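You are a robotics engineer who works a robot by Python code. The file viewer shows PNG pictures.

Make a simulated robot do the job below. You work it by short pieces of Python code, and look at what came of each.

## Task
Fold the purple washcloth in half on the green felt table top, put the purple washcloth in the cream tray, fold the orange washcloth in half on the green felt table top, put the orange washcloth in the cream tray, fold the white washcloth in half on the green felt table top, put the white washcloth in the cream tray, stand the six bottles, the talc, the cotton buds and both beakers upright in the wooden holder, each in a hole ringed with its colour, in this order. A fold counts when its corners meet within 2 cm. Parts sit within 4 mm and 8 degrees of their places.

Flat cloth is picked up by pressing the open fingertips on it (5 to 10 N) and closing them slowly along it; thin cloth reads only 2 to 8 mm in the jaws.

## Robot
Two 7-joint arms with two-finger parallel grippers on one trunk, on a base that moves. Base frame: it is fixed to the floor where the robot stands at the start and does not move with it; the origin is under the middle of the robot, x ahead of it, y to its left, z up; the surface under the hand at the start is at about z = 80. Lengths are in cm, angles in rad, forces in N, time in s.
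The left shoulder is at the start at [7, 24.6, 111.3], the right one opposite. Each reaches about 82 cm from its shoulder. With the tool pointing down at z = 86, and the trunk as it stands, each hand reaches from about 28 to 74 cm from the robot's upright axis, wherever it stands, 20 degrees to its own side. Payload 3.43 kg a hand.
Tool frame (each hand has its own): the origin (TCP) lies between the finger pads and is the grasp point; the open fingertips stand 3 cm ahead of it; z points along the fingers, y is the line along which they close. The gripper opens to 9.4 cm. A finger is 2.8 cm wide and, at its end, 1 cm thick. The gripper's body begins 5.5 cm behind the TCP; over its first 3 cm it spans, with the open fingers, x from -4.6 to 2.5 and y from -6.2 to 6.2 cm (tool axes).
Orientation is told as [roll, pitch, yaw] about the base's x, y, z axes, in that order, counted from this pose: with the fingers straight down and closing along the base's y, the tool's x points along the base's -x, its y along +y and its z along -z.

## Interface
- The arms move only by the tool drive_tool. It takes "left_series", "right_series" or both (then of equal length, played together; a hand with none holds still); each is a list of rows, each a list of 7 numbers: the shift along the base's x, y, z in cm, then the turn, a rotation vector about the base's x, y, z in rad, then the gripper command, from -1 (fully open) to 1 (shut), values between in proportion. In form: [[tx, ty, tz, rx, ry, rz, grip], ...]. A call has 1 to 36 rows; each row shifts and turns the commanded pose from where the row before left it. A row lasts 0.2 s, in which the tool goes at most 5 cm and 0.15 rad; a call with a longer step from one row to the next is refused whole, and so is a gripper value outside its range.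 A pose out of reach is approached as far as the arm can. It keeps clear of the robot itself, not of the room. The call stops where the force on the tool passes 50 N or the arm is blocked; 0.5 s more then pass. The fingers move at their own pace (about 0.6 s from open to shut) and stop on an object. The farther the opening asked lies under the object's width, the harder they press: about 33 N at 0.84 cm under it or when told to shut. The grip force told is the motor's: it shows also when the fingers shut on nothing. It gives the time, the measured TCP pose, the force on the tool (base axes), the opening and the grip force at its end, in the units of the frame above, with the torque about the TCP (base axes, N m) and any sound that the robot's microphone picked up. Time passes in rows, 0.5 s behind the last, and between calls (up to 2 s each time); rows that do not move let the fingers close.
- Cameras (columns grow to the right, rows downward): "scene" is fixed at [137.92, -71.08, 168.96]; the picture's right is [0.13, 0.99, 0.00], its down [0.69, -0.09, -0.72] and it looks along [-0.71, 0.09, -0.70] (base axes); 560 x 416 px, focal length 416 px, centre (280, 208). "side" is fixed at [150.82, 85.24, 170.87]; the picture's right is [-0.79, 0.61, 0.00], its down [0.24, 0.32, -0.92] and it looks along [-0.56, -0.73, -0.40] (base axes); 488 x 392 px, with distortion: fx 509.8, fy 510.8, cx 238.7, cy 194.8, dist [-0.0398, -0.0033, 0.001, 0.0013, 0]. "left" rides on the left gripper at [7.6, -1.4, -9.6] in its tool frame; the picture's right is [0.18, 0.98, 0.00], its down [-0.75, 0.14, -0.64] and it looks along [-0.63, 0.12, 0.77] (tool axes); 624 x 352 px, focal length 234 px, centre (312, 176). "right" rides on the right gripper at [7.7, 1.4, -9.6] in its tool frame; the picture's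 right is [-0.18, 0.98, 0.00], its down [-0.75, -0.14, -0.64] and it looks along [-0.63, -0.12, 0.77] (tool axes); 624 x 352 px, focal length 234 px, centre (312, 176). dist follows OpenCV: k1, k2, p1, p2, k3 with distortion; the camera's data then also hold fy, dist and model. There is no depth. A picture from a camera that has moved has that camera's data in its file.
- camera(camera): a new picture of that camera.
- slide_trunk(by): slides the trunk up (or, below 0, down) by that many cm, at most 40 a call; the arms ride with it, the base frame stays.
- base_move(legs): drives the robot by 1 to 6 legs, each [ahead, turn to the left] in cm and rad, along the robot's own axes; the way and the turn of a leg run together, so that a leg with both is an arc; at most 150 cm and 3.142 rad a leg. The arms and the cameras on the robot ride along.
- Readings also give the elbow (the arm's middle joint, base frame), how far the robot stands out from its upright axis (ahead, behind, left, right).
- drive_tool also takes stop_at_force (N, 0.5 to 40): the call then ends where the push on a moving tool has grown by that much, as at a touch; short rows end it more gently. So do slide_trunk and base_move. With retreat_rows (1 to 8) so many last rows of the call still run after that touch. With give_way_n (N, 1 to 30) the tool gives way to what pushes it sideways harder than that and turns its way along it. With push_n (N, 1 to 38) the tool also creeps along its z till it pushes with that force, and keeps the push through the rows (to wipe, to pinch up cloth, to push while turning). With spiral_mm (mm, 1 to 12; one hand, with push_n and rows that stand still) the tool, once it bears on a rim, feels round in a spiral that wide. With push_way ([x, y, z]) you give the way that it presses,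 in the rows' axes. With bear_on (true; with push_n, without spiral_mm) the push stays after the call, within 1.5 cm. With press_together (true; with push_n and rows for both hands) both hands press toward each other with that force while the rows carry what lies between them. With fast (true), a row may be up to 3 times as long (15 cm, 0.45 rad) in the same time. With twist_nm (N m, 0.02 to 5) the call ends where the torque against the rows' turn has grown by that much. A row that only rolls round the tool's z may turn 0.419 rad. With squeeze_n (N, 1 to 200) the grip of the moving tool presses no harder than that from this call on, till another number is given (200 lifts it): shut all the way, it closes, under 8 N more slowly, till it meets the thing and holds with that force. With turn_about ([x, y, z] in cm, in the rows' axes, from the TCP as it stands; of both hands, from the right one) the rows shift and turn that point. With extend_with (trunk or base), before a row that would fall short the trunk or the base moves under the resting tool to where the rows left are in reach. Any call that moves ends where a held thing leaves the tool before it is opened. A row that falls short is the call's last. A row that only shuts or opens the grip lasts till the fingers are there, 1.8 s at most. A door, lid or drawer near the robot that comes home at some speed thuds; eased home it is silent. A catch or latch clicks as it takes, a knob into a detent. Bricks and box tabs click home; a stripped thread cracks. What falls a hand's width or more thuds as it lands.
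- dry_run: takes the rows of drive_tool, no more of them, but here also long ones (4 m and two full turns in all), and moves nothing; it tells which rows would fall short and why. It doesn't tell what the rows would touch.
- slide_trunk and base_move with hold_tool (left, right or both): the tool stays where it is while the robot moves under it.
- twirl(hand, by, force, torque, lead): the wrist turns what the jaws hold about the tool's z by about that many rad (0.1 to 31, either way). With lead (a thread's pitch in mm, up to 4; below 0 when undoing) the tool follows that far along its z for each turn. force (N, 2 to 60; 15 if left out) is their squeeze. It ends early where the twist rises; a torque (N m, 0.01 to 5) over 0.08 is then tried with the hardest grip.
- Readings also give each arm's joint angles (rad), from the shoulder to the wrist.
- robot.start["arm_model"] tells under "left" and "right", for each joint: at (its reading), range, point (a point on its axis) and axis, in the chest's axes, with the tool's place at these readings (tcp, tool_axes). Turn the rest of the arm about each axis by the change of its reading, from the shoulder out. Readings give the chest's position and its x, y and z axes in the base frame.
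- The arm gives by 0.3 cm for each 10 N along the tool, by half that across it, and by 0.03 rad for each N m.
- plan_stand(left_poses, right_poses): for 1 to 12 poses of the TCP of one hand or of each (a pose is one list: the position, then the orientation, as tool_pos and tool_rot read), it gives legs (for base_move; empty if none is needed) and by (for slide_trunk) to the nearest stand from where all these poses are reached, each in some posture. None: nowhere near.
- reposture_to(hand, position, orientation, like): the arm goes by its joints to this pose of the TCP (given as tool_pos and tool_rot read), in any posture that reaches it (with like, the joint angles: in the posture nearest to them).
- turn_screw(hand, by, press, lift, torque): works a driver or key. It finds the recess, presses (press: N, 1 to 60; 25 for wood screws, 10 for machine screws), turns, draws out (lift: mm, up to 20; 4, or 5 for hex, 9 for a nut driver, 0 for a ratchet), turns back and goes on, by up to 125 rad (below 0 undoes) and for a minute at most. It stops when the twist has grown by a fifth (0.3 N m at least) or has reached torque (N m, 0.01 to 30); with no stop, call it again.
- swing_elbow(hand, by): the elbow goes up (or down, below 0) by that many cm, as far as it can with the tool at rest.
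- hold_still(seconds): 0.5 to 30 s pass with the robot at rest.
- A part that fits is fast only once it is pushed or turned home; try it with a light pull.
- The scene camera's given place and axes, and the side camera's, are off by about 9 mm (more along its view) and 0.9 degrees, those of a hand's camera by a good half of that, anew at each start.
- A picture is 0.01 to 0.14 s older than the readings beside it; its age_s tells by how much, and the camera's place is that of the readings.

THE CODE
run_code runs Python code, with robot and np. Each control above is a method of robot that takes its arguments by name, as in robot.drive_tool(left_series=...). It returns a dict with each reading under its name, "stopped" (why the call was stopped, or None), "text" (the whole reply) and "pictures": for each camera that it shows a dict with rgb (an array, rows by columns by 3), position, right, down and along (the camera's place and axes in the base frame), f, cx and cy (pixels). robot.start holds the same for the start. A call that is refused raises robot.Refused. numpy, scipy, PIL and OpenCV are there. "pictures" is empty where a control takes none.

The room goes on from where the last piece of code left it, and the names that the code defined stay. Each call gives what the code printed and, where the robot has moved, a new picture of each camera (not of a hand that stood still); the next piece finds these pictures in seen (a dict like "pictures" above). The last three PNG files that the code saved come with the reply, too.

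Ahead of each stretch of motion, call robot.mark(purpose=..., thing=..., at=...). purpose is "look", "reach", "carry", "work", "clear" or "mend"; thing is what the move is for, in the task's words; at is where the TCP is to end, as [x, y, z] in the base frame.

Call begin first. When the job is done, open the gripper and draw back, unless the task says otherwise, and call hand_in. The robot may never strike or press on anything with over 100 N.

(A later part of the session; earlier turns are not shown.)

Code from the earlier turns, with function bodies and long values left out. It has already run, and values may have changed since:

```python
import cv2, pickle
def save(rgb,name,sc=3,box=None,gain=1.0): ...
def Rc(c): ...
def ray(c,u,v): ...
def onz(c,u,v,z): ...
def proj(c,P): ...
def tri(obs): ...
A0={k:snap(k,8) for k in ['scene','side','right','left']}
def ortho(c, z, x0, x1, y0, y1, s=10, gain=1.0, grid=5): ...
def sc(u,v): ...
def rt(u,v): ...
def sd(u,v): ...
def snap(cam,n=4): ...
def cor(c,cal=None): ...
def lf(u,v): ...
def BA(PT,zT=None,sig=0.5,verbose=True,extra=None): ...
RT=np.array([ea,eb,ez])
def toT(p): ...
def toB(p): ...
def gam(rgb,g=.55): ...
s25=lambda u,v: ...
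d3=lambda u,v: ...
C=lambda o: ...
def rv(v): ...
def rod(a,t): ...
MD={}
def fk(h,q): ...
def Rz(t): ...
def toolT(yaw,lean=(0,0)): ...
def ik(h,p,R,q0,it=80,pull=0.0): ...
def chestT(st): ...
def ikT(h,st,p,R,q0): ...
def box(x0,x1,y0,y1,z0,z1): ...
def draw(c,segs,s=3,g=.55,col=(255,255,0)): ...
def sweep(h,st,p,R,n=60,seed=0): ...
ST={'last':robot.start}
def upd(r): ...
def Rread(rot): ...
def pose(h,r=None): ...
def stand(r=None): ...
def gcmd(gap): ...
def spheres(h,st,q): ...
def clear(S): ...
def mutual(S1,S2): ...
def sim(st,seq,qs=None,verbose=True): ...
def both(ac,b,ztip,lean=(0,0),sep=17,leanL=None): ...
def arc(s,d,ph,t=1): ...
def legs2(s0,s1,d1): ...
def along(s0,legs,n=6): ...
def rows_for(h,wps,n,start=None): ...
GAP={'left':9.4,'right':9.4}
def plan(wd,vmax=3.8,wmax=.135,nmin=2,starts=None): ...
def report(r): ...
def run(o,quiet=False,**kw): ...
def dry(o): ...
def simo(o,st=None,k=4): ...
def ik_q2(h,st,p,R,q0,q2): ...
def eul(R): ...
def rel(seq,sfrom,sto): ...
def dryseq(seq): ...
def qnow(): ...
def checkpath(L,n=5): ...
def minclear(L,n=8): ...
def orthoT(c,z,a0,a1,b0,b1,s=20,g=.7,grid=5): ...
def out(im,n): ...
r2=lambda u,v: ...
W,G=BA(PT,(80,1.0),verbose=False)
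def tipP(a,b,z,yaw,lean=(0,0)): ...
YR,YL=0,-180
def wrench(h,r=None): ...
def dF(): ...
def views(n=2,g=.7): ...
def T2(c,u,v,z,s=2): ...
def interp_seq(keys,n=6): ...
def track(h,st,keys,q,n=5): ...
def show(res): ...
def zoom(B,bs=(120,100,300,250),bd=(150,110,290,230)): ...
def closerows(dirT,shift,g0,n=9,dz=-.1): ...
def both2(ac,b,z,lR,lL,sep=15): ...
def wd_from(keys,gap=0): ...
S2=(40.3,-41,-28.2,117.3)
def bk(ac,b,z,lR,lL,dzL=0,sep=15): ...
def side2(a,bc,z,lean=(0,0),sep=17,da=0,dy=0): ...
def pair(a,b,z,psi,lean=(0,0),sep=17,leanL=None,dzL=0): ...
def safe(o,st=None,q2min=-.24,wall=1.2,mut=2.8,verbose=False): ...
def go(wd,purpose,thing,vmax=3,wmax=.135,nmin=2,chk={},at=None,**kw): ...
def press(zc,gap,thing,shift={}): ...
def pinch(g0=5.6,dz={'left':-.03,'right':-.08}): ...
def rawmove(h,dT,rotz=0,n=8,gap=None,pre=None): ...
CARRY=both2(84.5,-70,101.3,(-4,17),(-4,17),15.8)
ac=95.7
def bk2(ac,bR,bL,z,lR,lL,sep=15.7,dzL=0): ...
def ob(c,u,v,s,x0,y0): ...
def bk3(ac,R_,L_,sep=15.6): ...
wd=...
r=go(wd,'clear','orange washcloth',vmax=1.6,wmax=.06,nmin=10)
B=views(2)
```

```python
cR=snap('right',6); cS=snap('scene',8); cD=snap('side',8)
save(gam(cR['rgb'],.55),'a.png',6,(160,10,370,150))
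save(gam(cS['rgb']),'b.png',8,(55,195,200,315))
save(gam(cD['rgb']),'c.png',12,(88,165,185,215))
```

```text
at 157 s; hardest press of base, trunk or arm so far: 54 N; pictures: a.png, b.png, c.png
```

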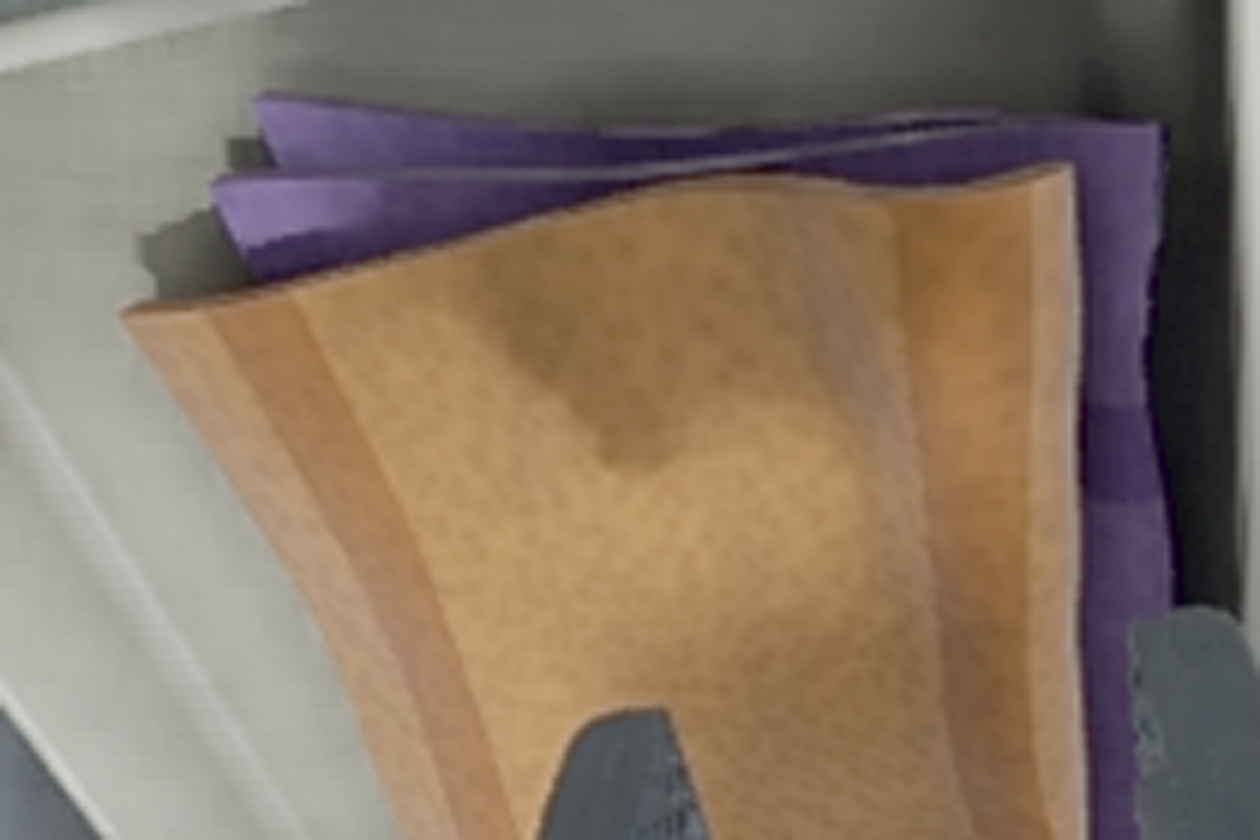

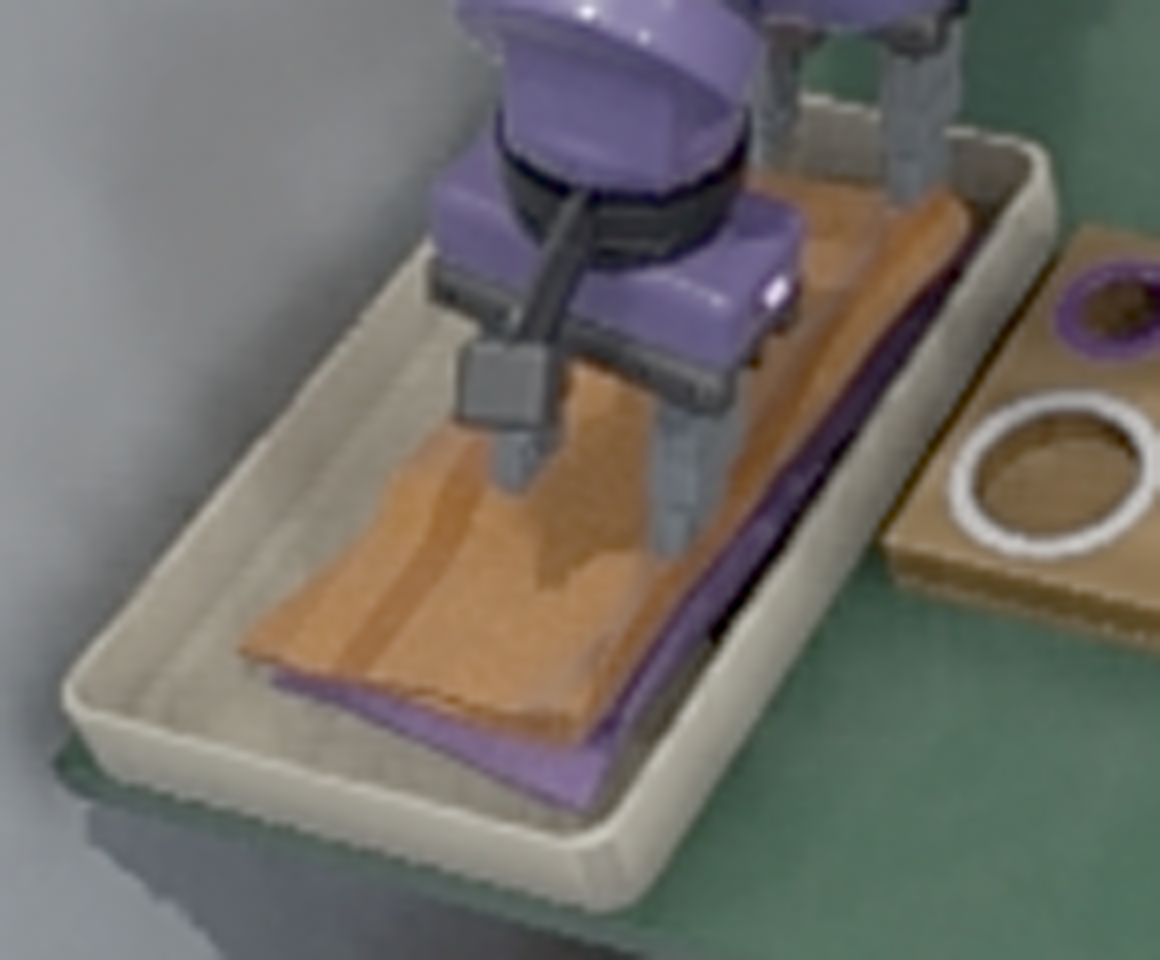

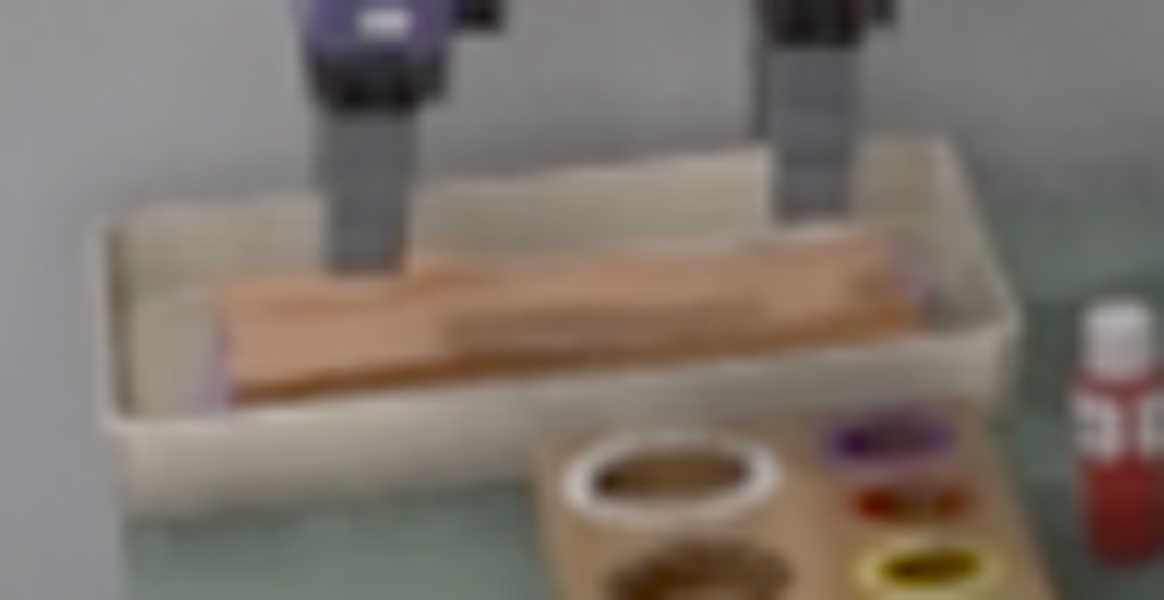

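```python
st0=stand()
UP=bk(90,-68,96,(-5,14),(-6.5,16),0,16)
def simseq(st,keys,qs,n=6):
    w=dict(q2L=9,q2R=9,q4=9,mut=99,wall=99,e=0); qs=dict(qs)
    for s in interp_seq(keys,n):
        for h in s:
            qs[h],e,_=ikT(h,st,s[h][0],s[h][1],qs[h]); w['e']=max(w['e'],e); w['q4']=min(w['q4'],qs[h][3]); k='q2'+h[0].upper(); w[k]=min(w[k],qs[h][1])
        S_={h:spheres(h,st,qs[h]) for h in qs}; w['mut']=min(w['mut'],mutual(S_['left'],S_['right'])[0]); w['wall']=min(w['wall'],clear(S_['right'])['wall'][0])
    return qs,{k:round(float(v),2) for k,v in w.items()}
cur={h:pose(h) for h in MD}
qU,w=simseq(st0,[cur,UP],qnow()); print(w,qU)
for d,ph in [(-18,58),(-22,58),(-20,68),(-24,70),(-20,78)]:
    s=along(st0,[[d,np.radians(ph)]],1)[-1]; print('stand',d,ph,np.round(s,1))
    U=rel([UP],st0,s)[0]
    q,w=simseq(s,[U,pair(63.25,-15.7,88,88.4),pair(63.25,-15.7,80.2,88.4)],qU); print('  to hover',w)
    q,w=simseq(s,[pair(63.25,-15.7,80.2,88.4),pair(66,-15.7,92.5,88.4),pair(61,-15.7,88.8,88.4,(-2,0)),pair(55.2,-15.7,81.6,88.4,(-4,0))],q); print('  fold',w)
    Cc=rel([CARRY],S2,s)[0]
    q,w=simseq(s,[pair(55.2,-15.7,81.6,88.4,(-4,0)),pair(55.2,-15.7,80.5,88.4,sep=15.8),pair(59,-15.7,92.5,88.4,sep=15.8),Cc],q); print('  carry',w,{h:np.round(q[h],2) for h in q})
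    print('  ',{h:np.round(Cc[h][0],1) for h in Cc})
```

```text
{'q2L': 0.17, 'q2R': -0.07, 'q4': 0.98, 'mut': 3.9, 'wall': 4.4, 'e': 0.0} {'left': array([ 1.95,  0.25,  0.97,  1.25, -0.78, -1.11, -1.52]), 'right': array([ 2.38, -0.03,  0.71,  1.71, -0.62, -1.11,  0.98])}
stand -18 58 [ 23.  -41.2  29.5 117.2]
  to hover {'q2L': 0.2, 'q2R': 0.01, 'q4': 1.32, 'mut': 4.2, 'wall': 19.2, 'e': 0.0}
  fold {'q2L': 0.21, 'q2R': -0.1, 'q4': 1.48, 'mut': 5.8, 'wall': 19.3, 'e': 0.0}
  carry {'q2L': 0.22, 'q2R': -0.1, 'q4': 1.34, 'mut': 4.0, 'wall': 19.0, 'e': 0.01} {'left': array([ 2.05,  0.22,  1.03,  1.34, -0.7 , -1.18, -1.4 ]), 'right': array([ 2.59,  0.1 ,  0.72,  1.93, -0.57, -1.19,  1.  ])}
   {'right': array([ 66.1, -25.7, 104.1]), 'left': array([ 74.6, -12.4, 104.1])}
stand -22 58 [ 19.2 -41.2  29.5 117.2]
  to hover {'q2L': 0.13, 'q2R': 0.02, 'q4': 1.29, 'mut': 4.2, 'wall': 19.2, 'e': 0.0}
  fold {'q2L': 0.14, 'q2R': -0.01, 'q4': 1.26, 'mut': 5.8, 'wall': 19.4, 'e': 0.0}
  carry {'q2L': 0.22, 'q2R': -0.01, 'q4': 1.34, 'mut': 4.0, 'wall': 18.9, 'e': 0.01} {'left': array([ 2.05,  0.22,  1.03,  1.34, -0.7 , -1.18, -1.4 ]), 'right': array([ 2.59,  0.1 ,  0.72,  1.93, -0.57, -1.19,  1.  ])}
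   {'right': array([ 62.3, -25.8, 104.1]), 'left': array([ 70.7, -12.4, 104.1])}
stand -20 68 [ 21.5 -42.8  39.5 117.2]
  to hover {'q2L': -0.03, 'q2R': 0.04, 'q4': 1.15, 'mut': 4.4, 'wall': 20.7, 'e': 0.0}
  fold {'q2L': -0.03, 'q2R': 0.02, 'q4': 1.1, 'mut': 5.8, 'wall': 20.7, 'e': 0.0}
  carry {'q2L': 0.13, 'q2R': 0.03, 'q4': 1.34, 'mut': 4.3, 'wall': 20.4, 'e': 0.01} {'left': array([ 2.05,  0.22,  1.03,  1.34, -0.7 , -1.18, -1.4 ]), 'right': array([ 2.59,  0.09,  0.71,  1.93, -0.56, -1.18,  0.99])}
   {'right': array([ 61.3, -20.1, 104.1]), 'left': array([ 67.3,  -5.5, 104.1])}
stand -24 70 [ 17.9 -43.6  41.5 117.2]
  to hover {'q2L': -0.19, 'q2R': 0.05, 'q4': 0.77, 'mut': 4.4, 'wall': 20.6, 'e': 0.0}
  fold {'q2L': -0.23, 'q2R': 0.14, 'q4': 0.66, 'mut': 5.8, 'wall': 20.7, 'e': 0.0}
  carry {'q2L': 0.02, 'q2R': 0.09, 'q4': 1.26, 'mut': 4.4, 'wall': 20.3, 'e': 0.01} {'left': array([ 2.05,  0.22,  1.03,  1.34, -0.7 , -1.19, -1.4 ]), 'right': array([ 2.59,  0.09,  0.71,  1.93, -0.56, -1.18,  0.99])}
   {'right': array([ 56.8, -19.5, 104.1]), 'left': array([ 62.3,  -4.7, 104.1])}
stand -20 78 [ 22.1 -44.4  49.5 117.2]
  to hover {'q2L': -0.26, 'q2R': 0.05, 'q4': 0.81, 'mut': 4.5, 'wall': 22.7, 'e': 0.0}
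  fold {'q2L': -0.29, 'q2R': 0.09, 'q4': 0.72, 'mut': 5.8, 'wall': 22.6, 'e': 0.0}
  carry {'q2L': -0.04, 'q2R': 0.09, 'q4': 1.28, 'mut': 4.5, 'wall': 22.4, 'e': 0.01} {'left': array([ 2.05,  0.22,  1.03,  1.34, -0.7 , -1.19, -1.4 ]), 'right': array([ 2.6 ,  0.09,  0.71,  1.93, -0.56, -1.18,  0.99])}
   {'right': array([ 57.3, -15.2, 104.1]), 'left': array([ 60.7,   0.3, 104.1])}
at 157 s; hardest press of base, trunk or arm so far: 54 N; pictures: none, as the robot has not moved
```

```python
r=go(wd_from([(1,UP,5.6)]),'clear','orange washcloth',vmax=3,nmin=5)
L=[[-20,np.radians(60)]]
print(checkpath(L,6))
cR=snap('right',6); cL=snap('left',4); cS=snap('scene',8)
A6={'right':cR,'left':cL,'scene':cS}
save(gam(cR['rgb'],.55),'a.png',6,(180,60,390,230))
save(gam(cS['rgb']),'b.png',8,(55,195,200,315))
print(ST['last']['text'])
```

```text
safe True {'q2': -0.08, 'wall': 4.3, 'rail': 7.4, 'mut': 3.8, 'e': 0.01, 'q4': 0.91}
dry: 5 rows; every row is in reach
t 158.5 stopped: None stand [ 40.3 -41.  -28.5 117.3]
  left tcp [ 97.7  -67.21  98.93] tip [ 98.03 -68.03  96.06] gap 5.51 F [ 4.7  -3.05  6.1 ] M [ 0.84  0.64 -0.06] el [ 84.5 -31.5 125.9] q [ 1.93  0.25  0.99  1.24 -0.79 -1.13 -1.52] {'wall': '14.6body', 'rail': '46.4wr'}
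  right tcp [ 81.69 -67.25  98.81] tip [ 81.97 -67.98  95.91] gap 5.51 F [-0.09 -0.04 -0.7 ] M [-0.07 -0.03  0.01] el [ 54.9 -73.5 136.8] q [ 2.39 -0.04  0.7   1.72 -0.61 -1.09  0.97] {'wall': '5.7el', 'rail': '7.5sh'}
  > left joints allow a turn about the tool's z of: [1.571, -5.061] / right joints allow a turn about the tool's z of: [1.222, -4.538] / hardest press of base, trunk or arm so far: 54 N / stops so far: 1
[ 37.2 -39.7 -18.5 117.3] 8.4sh | [ 34.  -38.9  -8.5 117.3] 9.6sh | [ 30.7 -38.7   1.5 117.3] 11.0sh | [ 27.4 -39.1  11.5 117.3] 12.5sh | [ 24.2 -40.   21.5 117.3] 14.2sh | [ 21.2 -41.5  31.5 117.3] 15.6sh | 
8.4
t: 158.5
left_tool_pos: [65.11, -99.11, 98.93]
left_tool_rot: [0.278, 0.11, 2.766]
left_contact_force: [3.2, -4.6, 6.1]
left_moment: [1.02, 0.28, -0.06]
left_finger_gap: 5.51
left_grasp_force: 0.1
left_joint angles: [1.932, 0.253, 0.991, 1.243, -0.792, -1.131, -1.518]
left_elbow: [66.4, -61.1, 125.9]
right_tool_pos: [50.27, -93.11, 98.81]
right_tool_rot: [-0.246, -0.092, -0.377]
right_contact_force: [-0.1, 0.0, -0.7]
right_moment: [-0.08, 0.0, 0.01]
right_finger_gap: 5.51
right_grasp_force: 0.2
right_joint angles: [2.389, -0.042, 0.698, 1.716, -0.611, -1.086, 0.969]
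right_elbow: [23.1, -88.8, 136.8]
left joints allow a turn about the tool's z of: [1.571, -5.061]
right joints allow a turn about the tool's z of: [1.222, -4.538]
trunk travel left (down, up): [-75.3, 8.7]
robot x, y, heading: [21.81, -53.15, -0.884]
stands out: [69.0, 27.0, 38.0, 31.0]
chest position: [21.82, -53.19, 117.27]
chest axes: [[0.6332, -0.7739, -0.0002], [0.7739, 0.6332, -0.0002], [0.0003, -0.0001, 1.0]]
hardest press of base, trunk or arm so far: 54 N
stops so far: 1
at 159 s; hardest press of base, trunk or arm so far: 54 N; pictures: scene, right, left, side, a.png, b.png
```

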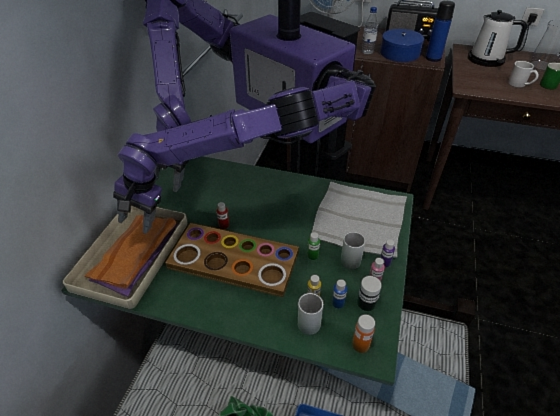

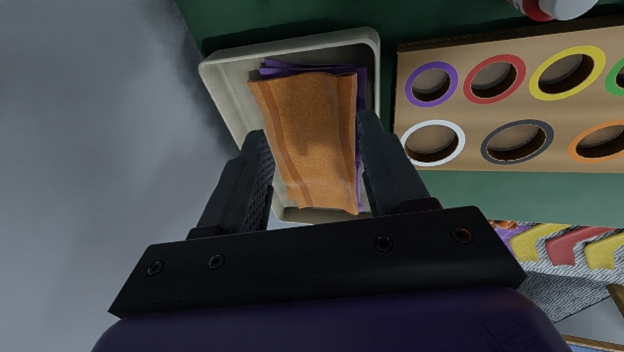

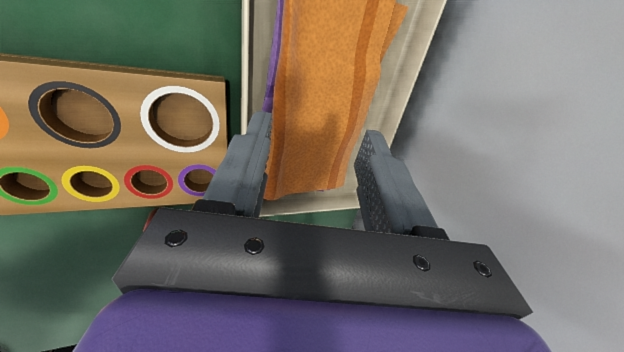

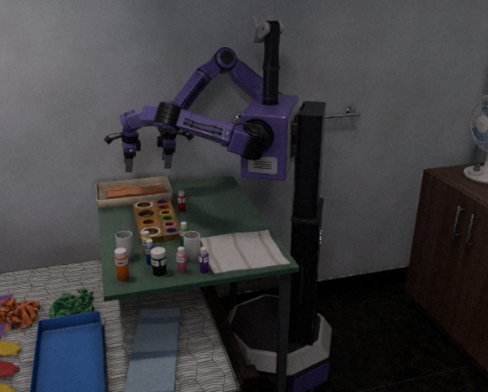

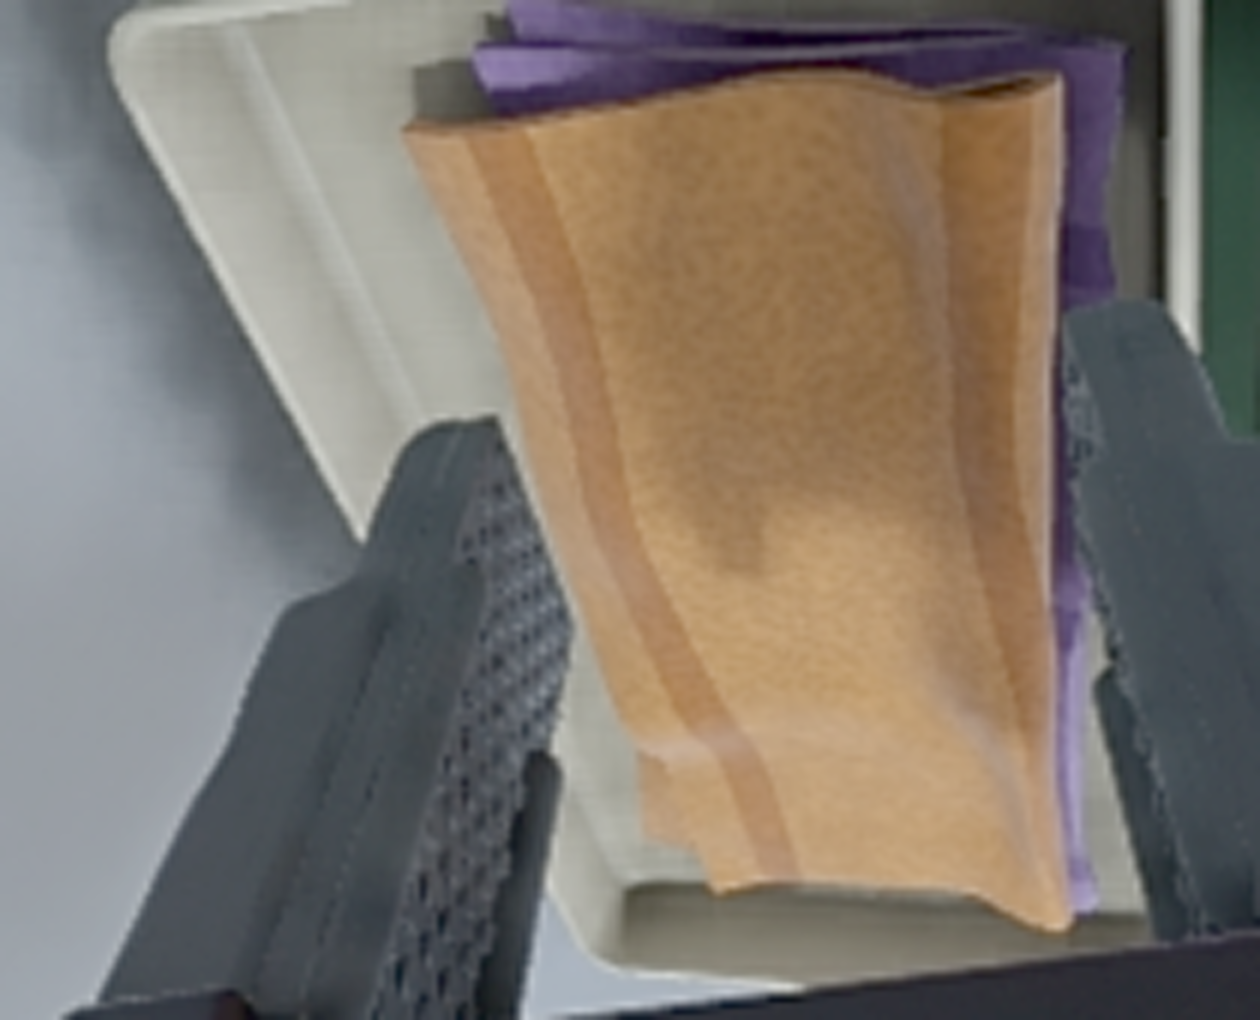

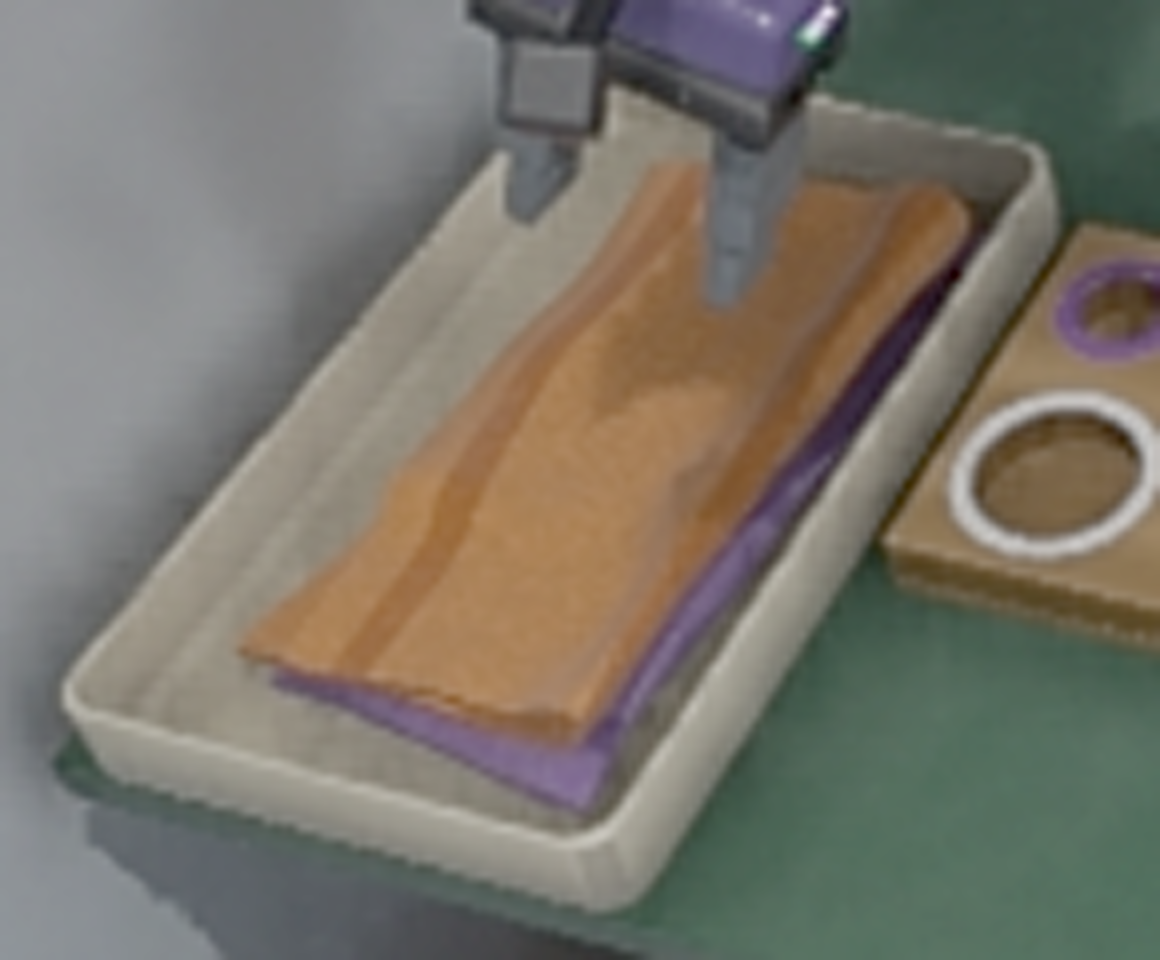

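```python
save(gam(cL['rgb'],.9),'a.png',6,(240,0,450,215))
save(gam(B['left']['rgb'],.9),'b.png',6,(270,0,470,170))
out(np.hstack([orthoT(cR,82.3,80,112,-85,-64,s=30,g=.55),orthoT(cS,82.3,80,112,-85,-64,s=30)]),'c.png')
```

```text
at 159 s; hardest press of base, trunk or arm so far: 54 N; pictures: a.png, b.png, c.png
```

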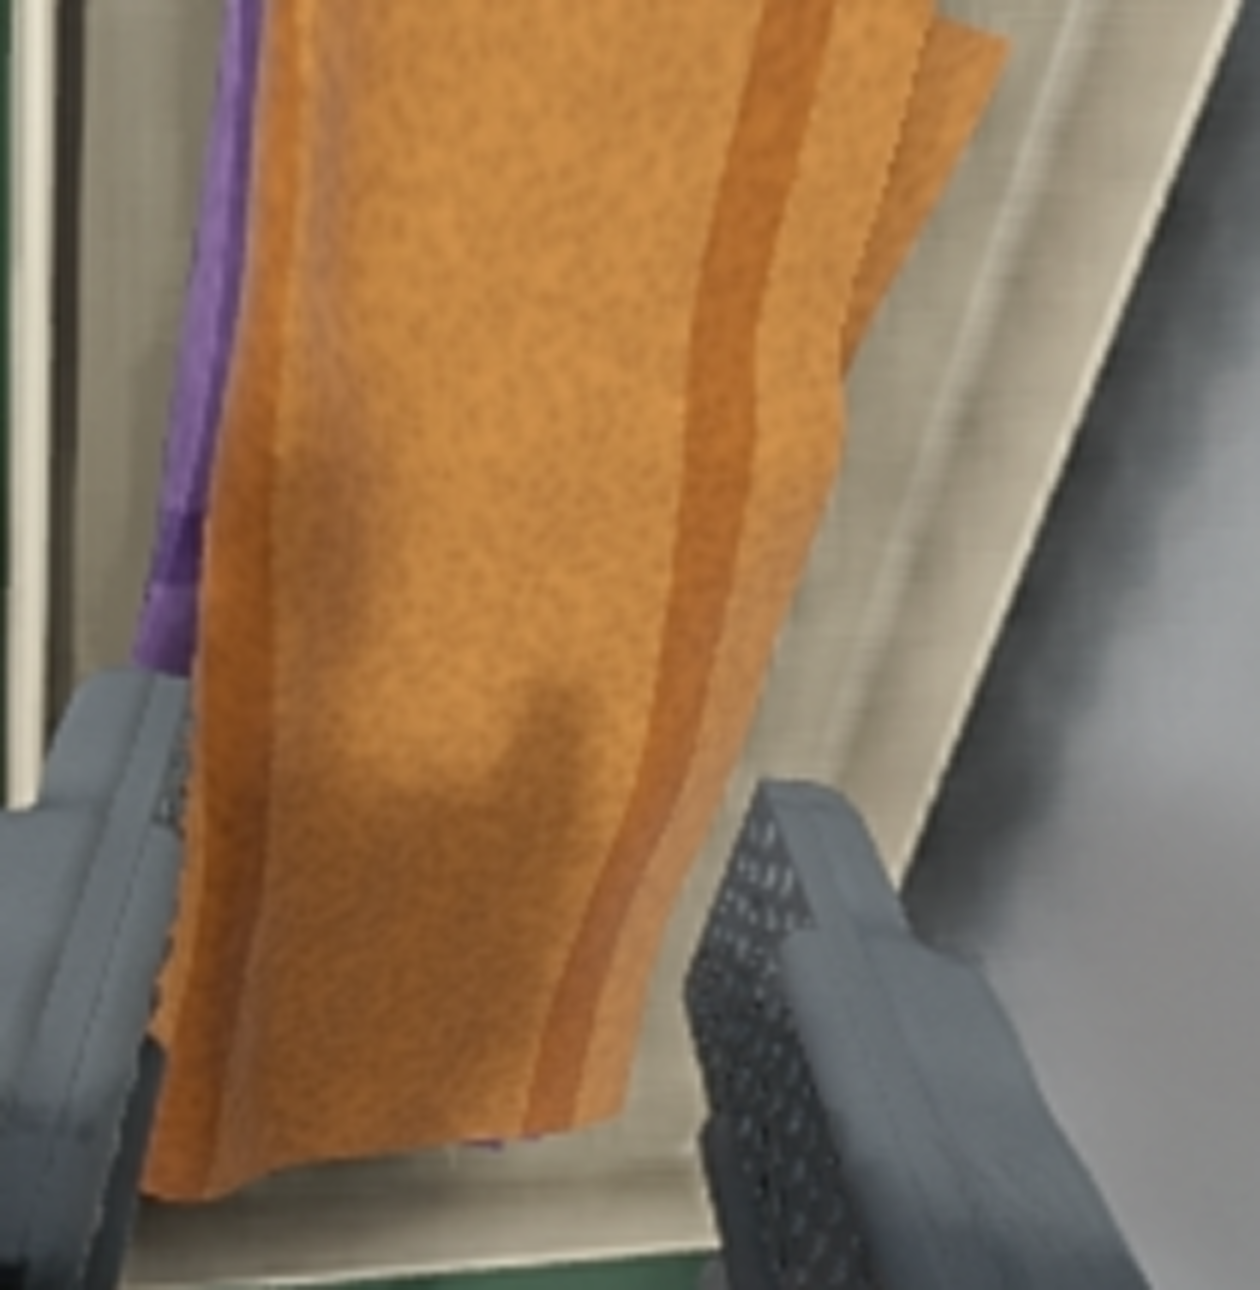

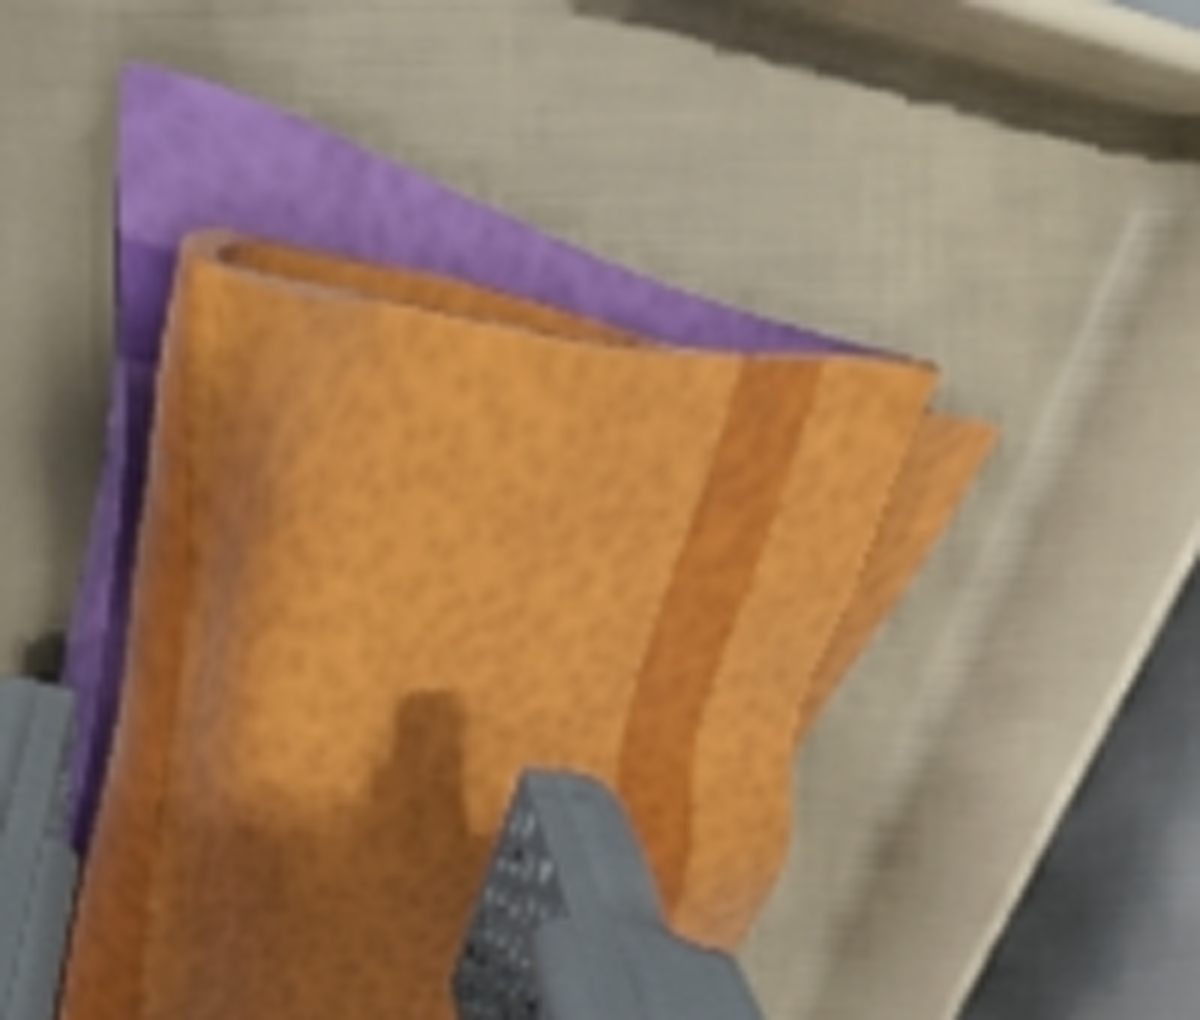

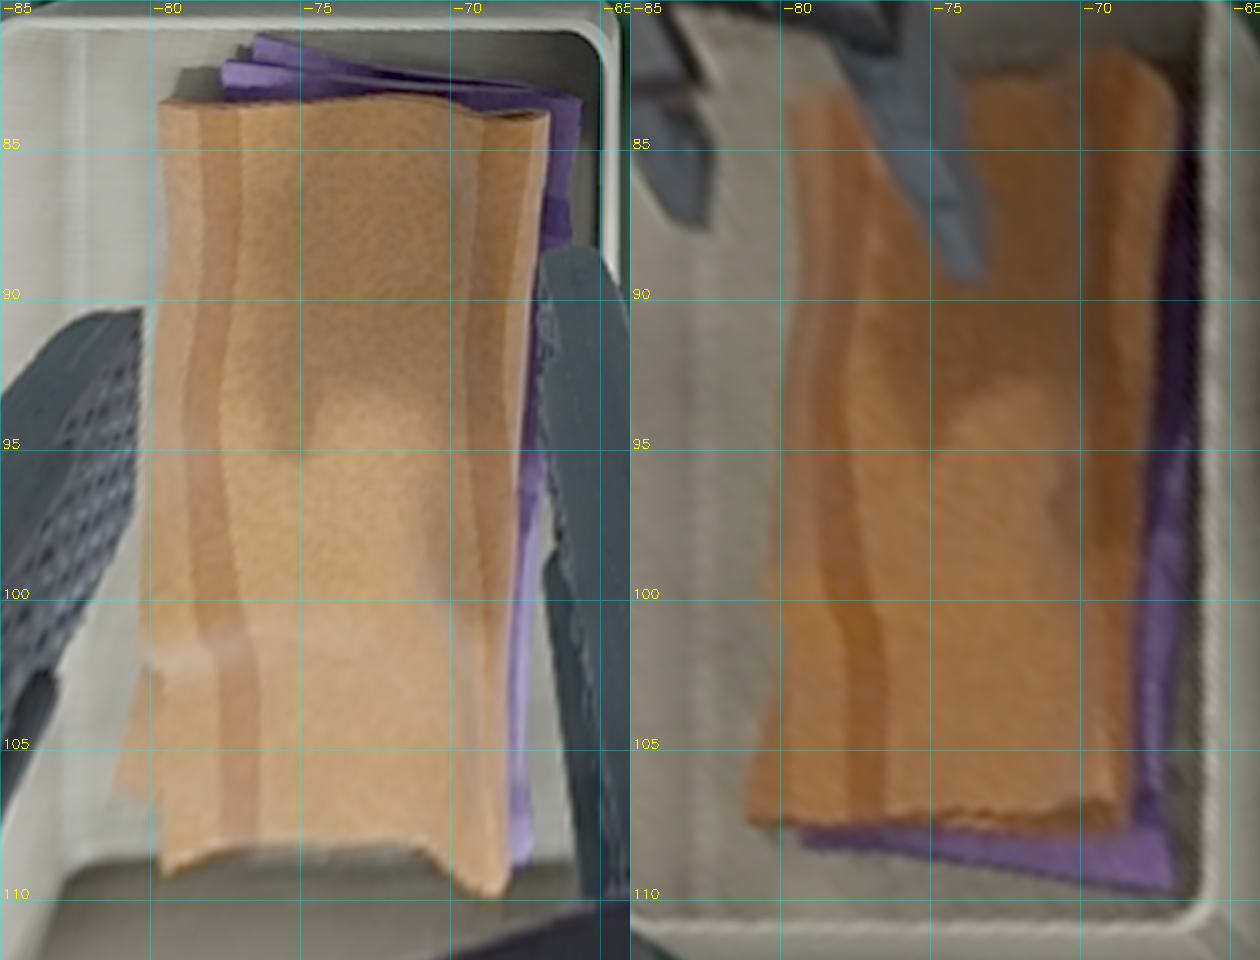

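```python
P1,e1=tri([ob(B['left'],940,372,6,270,0),ob(cR,718,893,6,180,60)]); P2,e2=tri([ob(B['left'],1000,428,6,270,0),ob(cL,1010,40,6,240,0),ob(cR,643,838,6,180,60)])
print(toT(P1),e1,toT(P2),e2,np.linalg.norm(P1-P2))
P3,e3=tri([ob(B['right'],122,315,6,160,10),ob(cR,402,130,6,180,60),ob(cL,622,1112,6,240,0)]); print('near top',toT(P3),e3)
P4,e4=tri([ob(B['right'],210,184,6,160,10),ob(cR,472,48,6,180,60)]); P5,e5=tri([ob(B['right'],255,97,6,160,10),ob(cR,510,-2,6,180,60)]); print('purple',toT(P4),e4,toT(P5),e5)
P6,e6=tri([ob(B['right'],1068,165,6,160,10),ob(cR,1058,75,6,180,60),ob(cL,160,1195,6,240,0)]); print('near crease',toT(P6),e6)
```

```text
[108.01 -79.02  83.07] [array([-0.6, -0.1]), array([-0.2,  0.1])] [107.33 -81.81  81.57] [array([-0.5, -0.1]), array([0.4, 0.1]), array([0., 0.])] 3.245559248938672
near top [ 83.57 -79.93  81.96] [array([ 0. , -0.1]), array([-0.1,  0.1]), array([-0., -0.])]
purple [ 82.39 -78.11  81.32] [array([-0.,  0.]), array([ 0., -0.])] [ 81.58 -76.97  81.27] [array([-0.2,  0.3]), array([ 0.2, -0.2])]
near crease [ 83.25 -66.88  83.7 ] [array([-4.8, -0.1]), array([-3. ,  1.5]), array([-4.5,  0. ])]
at 159 s; hardest press of base, trunk or arm so far: 54 N; pictures: none, as the robot has not moved
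```

```python
from scipy.ndimage import gaussian_filter
def ortho_f(c,z,a0,a1,b0,b1,s):
    c=cor(c); bs=np.arange(b0,b1,1/s); as_=np.arange(a0,a1,1/s)
    B_,A_=np.meshgrid(bs,as_); P=np.stack([A_.ravel(),B_.ravel(),np.full(A_.size,z)],1)@RT
    uv=proj(c,P).astype(np.float32)
    g=np.log(c['rgb'].astype(np.float32).sum(2)+10)
    return cv2.remap(g,uv[:,0].reshape(A_.shape),uv[:,1].reshape(A_.shape),cv2.INTER_CUBIC)
def sweepz(cams,box,zs,s=14,hp=3,w=7):
    sc_=[]
    for z in zs:
        ims=[]
        for c in cams:
            i=ortho_f(c,z,*box,s); i=gaussian_filter(i,.8)-gaussian_filter(i,hp); i=np.clip(i,-.03,.03); ims.append(i/np.sqrt(gaussian_filter(i*i,w)+1e-6))
        sc_.append(sum(gaussian_filter(ims[i]*ims[j],w) for i in range(len(ims)) for j in range(i)))
    sc_=np.array(sc_); return zs[sc_.argmax(0)],sc_.max(0)
zs=np.arange(80.4,85,.06); bx=(80,112,-85,-64)
Zr,Sr=sweepz([B['right'],cR],bx,zs); Zl,Sl=sweepz([B['left'],cL],bx,zs); Za,Sa=sweepz([B['right'],cR,cL],bx,zs)
def zim(Z,S,th):
    im=cv2.applyColorMap(((Z-80.5)/4*255).clip(0,255).astype(np.uint8),cv2.COLORMAP_TURBO)[...,::-1].copy(); im[S<th]//=4
    im=cv2.resize(im,None,fx=1.5,fy=1.5,interpolation=cv2.INTER_NEAREST)
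    for a in range(80,112,5): cv2.line(im,(0,int((a-80)*21)),(999,int((a-80)*21)),(255,255,255),1)
    for b in range(-85,-64,5): cv2.line(im,(int((b+85)*21),0),(int((b+85)*21),999),(255,255,255),1)
    return im
out(np.hstack([zim(Zr,Sr,.35),zim(Zl,Sl,.35),zim(Za,Sa,.6)]),'a.png')
for a in range(84,108,2):
    Z=Zr if a<97 else Zl
    print(a,' '.join('%.1f'%(Z[int((a-80)*14),int((b+85)*14)]-80) for b in range(-80,-66)))
```

```text
84 1.7 2.0 2.4 2.4 2.6 2.6 2.6 2.7 2.7 2.9 3.2 3.8 4.2 4.1
86 1.6 2.0 2.4 2.4 2.6 2.6 2.8 2.4 2.4 2.9 3.3 3.8 4.2 1.4
88 1.5 1.9 2.3 2.4 2.6 2.5 2.6 2.5 2.6 2.8 2.9 3.6 3.9 2.3
90 1.5 1.9 2.3 2.5 2.3 2.1 2.0 2.4 2.6 2.7 2.9 3.5 3.7 5.0
92 1.8 2.2 2.4 2.7 2.4 3.3 1.2 2.0 2.9 2.6 2.0 4.4 2.6 5.0
94 1.7 2.1 0.4 1.0 1.7 0.7 1.3 2.0 1.9 2.6 1.4 3.7 2.1 3.9
96 5.0 5.0 5.0 5.0 4.3 1.8 1.6 2.0 2.0 2.0 0.7 3.4 1.1 2.7
98 2.7 2.8 0.4 0.7 1.2 3.8 2.3 2.4 2.4 2.6 3.2 3.5 3.5 4.7
100 2.9 3.0 3.2 3.0 0.4 0.4 2.5 2.6 2.5 2.5 3.0 3.6 3.6 4.4
102 2.0 2.6 2.6 2.6 2.6 2.3 2.4 2.3 2.3 2.4 2.6 3.0 2.0 0.5
104 2.3 2.7 2.6 2.6 2.6 2.4 2.4 2.4 2.4 2.4 2.6 3.0 3.3 3.0
106 2.3 2.8 2.7 2.7 2.6 2.5 2.5 2.6 2.5 2.3 2.4 2.3 1.5 3.3
at 159 s; hardest press of base, trunk or arm so far: 54 N; pictures: a.png
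```

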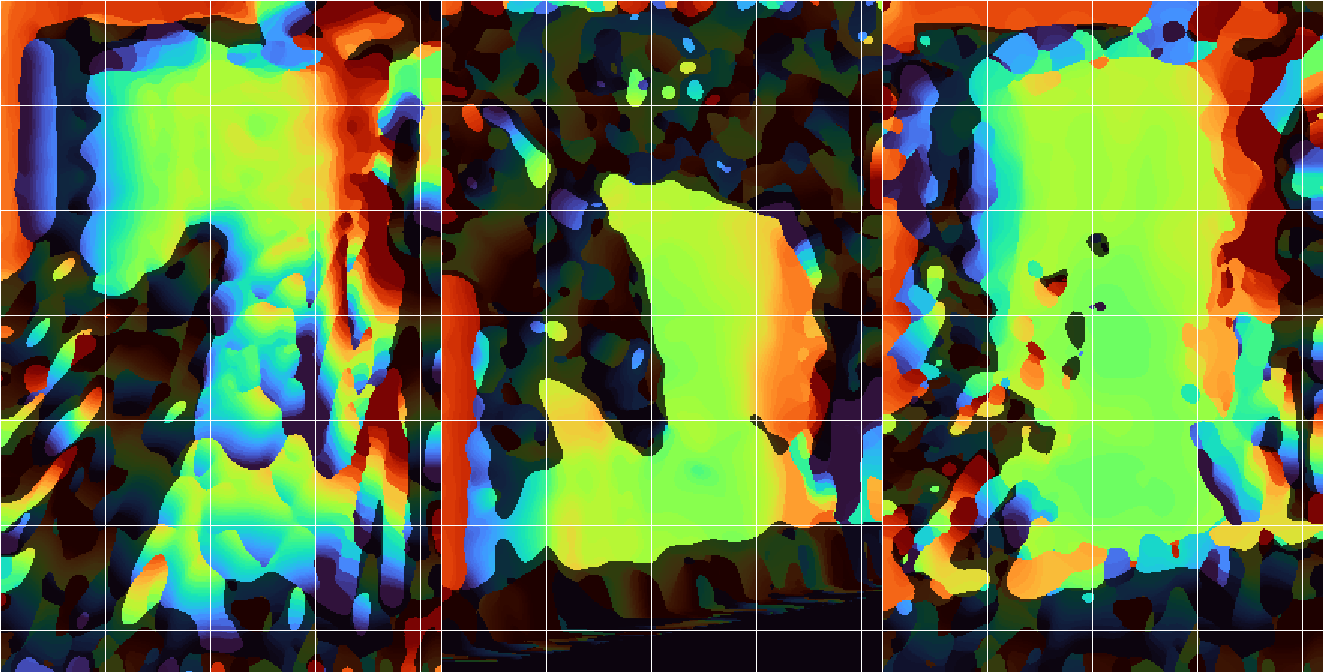

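```python
st0=stand(); cur={h:pose(h) for h in MD}
for lean,yw in [((-7,24),16),((-9,26),19),((-12,24),26),((-5,30),10)]:
    keys=[cur,{'left':tipP(105.3,-76.4,82.7,-180+yw,lean),'right':cur['right']},{'left':tipP(105.3,-80,82.7,-180+yw,lean),'right':cur['right']}]
    q,w=simseq(st0,keys,qnow()); print(lean,w,q['left'])
for lean,yw in [((-4,15),0),((0,20),0),((0,25),0),((0,15),-20)]:
    keys=[cur,{'right':tipP(85.3,-79,82.7,yw,lean),'left':cur['left']},{'right':tipP(85.3,-76,82.7,yw,lean),'left':cur['left']}]
    q,w=simseq(st0,keys,qnow()); print(lean,w,q['right'])
# the orange cloth as it lay flat at the start
print({k:toT(v).round(2) for k,v in W.items()})
out(orthoT(A0['scene'],80.5,46,80,-86,0,s=14),'a.png')
```

```text
(-7, 24) {'q2L': -0.19, 'q2R': -0.04, 'q4': 0.19, 'mut': 4.6, 'wall': 5.6, 'e': 4.45} [ 1.36 -0.06  1.41  0.45 -1.19 -0.91 -1.62]
(-9, 26) {'q2L': -0.11, 'q2R': -0.04, 'q4': 0.37, 'mut': 4.9, 'wall': 5.6, 'e': 3.51} [ 1.33 -0.11  1.46  0.37 -1.23 -0.89 -1.62]
(-12, 24) {'q2L': -0.13, 'q2R': -0.04, 'q4': 0.37, 'mut': 3.8, 'wall': 5.6, 'e': 3.15} [ 1.32 -0.13  1.52  0.37 -1.37 -0.91 -1.44]
(-5, 30) {'q2L': -0.05, 'q2R': -0.04, 'q4': 0.42, 'mut': 6.0, 'wall': 5.6, 'e': 3.98} [ 1.33 -0.05  1.46  0.42 -1.11 -0.86 -1.86]
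(-4, 15) {'q2L': 0.25, 'q2R': -0.06, 'q4': 1.24, 'mut': 3.8, 'wall': 1.4, 'e': 0.0} [ 2.   -0.06  0.51  1.43 -0.81 -0.92  0.84]
(0, 20) {'q2L': 0.25, 'q2R': -0.15, 'q4': 1.24, 'mut': 1.8, 'wall': 3.5, 'e': 0.0} [ 1.98 -0.15  0.49  1.35 -0.74 -1.06  0.87]
(0, 25) {'q2L': 0.25, 'q2R': -0.22, 'q4': 1.24, 'mut': 1.6, 'wall': 5.4, 'e': 0.0} [ 1.98 -0.22  0.45  1.34 -0.75 -1.08  0.94]
(0, 15) {'q2L': 0.25, 'q2R': -0.13, 'q4': 1.24, 'mut': 2.5, 'wall': 2.9, 'e': 0.0} [ 1.99 -0.13  0.46  1.35 -0.63 -0.99  1.09]
{'tabNL': array([48.29, -0.49, 80.21]), 'wNL': array([50.47, -2.22, 80.55]), 'wNR': array([ 50.06, -27.17,  80.55]), 'oNL': array([ 50.43, -29.66,  80.55]), 'oNR': array([ 50.04, -54.74,  80.53]), 'pNL': array([ 50.51, -57.14,  80.55]), 'pNR': array([ 49.92, -82.12,  80.54]), 'pFR': array([ 76.03, -82.86,  80.54]), 'oFL': array([ 76.44, -30.4 ,  80.61]), 'pFL': array([ 76.46, -57.89,  80.57]), 'wFL': array([76.59, -2.99, 80.57]), 'tabFL': array([111.83,  -0.53,  80.21]), 'tabNR': array([ 48.13, -85.72,  80.22]), 'hpur': array([ 85.69, -59.45,  82.59]), 'hred': array([ 85.68, -54.14,  82.6 ]), 'hyel': array([ 85.73, -48.85,  82.6 ]), 'hgre': array([ 85.76, -43.54,  82.6 ]), 'hpin': array([ 85.72, -38.26,  82.59]), 'hblu': array([ 85.76, -32.96,  82.6 ]), 'hw1': array([ 93.29, -58.43,  82.59]), 'hbla': array([ 93.26, -49.89,  82.59]), 'hora': array([ 93.38, -42.34,  82.6 ]), 'hw2': array([ 93.33, -34.05,  82.59]), 'red': array([ 78.3 , -53.84,  88.69]), 'gre': array([ 82.29, -25.59,  88.7 ]), 'pur': array([79.21, -6.15, 88.71]), 'pin': array([86.26, -8.16, 88.71]), 'blu': array([ 95.55, -16.01,  88.7 ]), 'yel': array([ 95.96, -22.6 ,  88.69]), 'bla': array([93.51, -9.19, 88.53]), 'ora': array([105.39,  -8.96,  90.64]), 'bk1': array([ 81.32, -15.3 ,  89.21]), 'bk2': array([103.41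, -21.64,  89.23])}
at 159 s; hardest press of base, trunk or arm so far: 54 N; pictures: a.png
```

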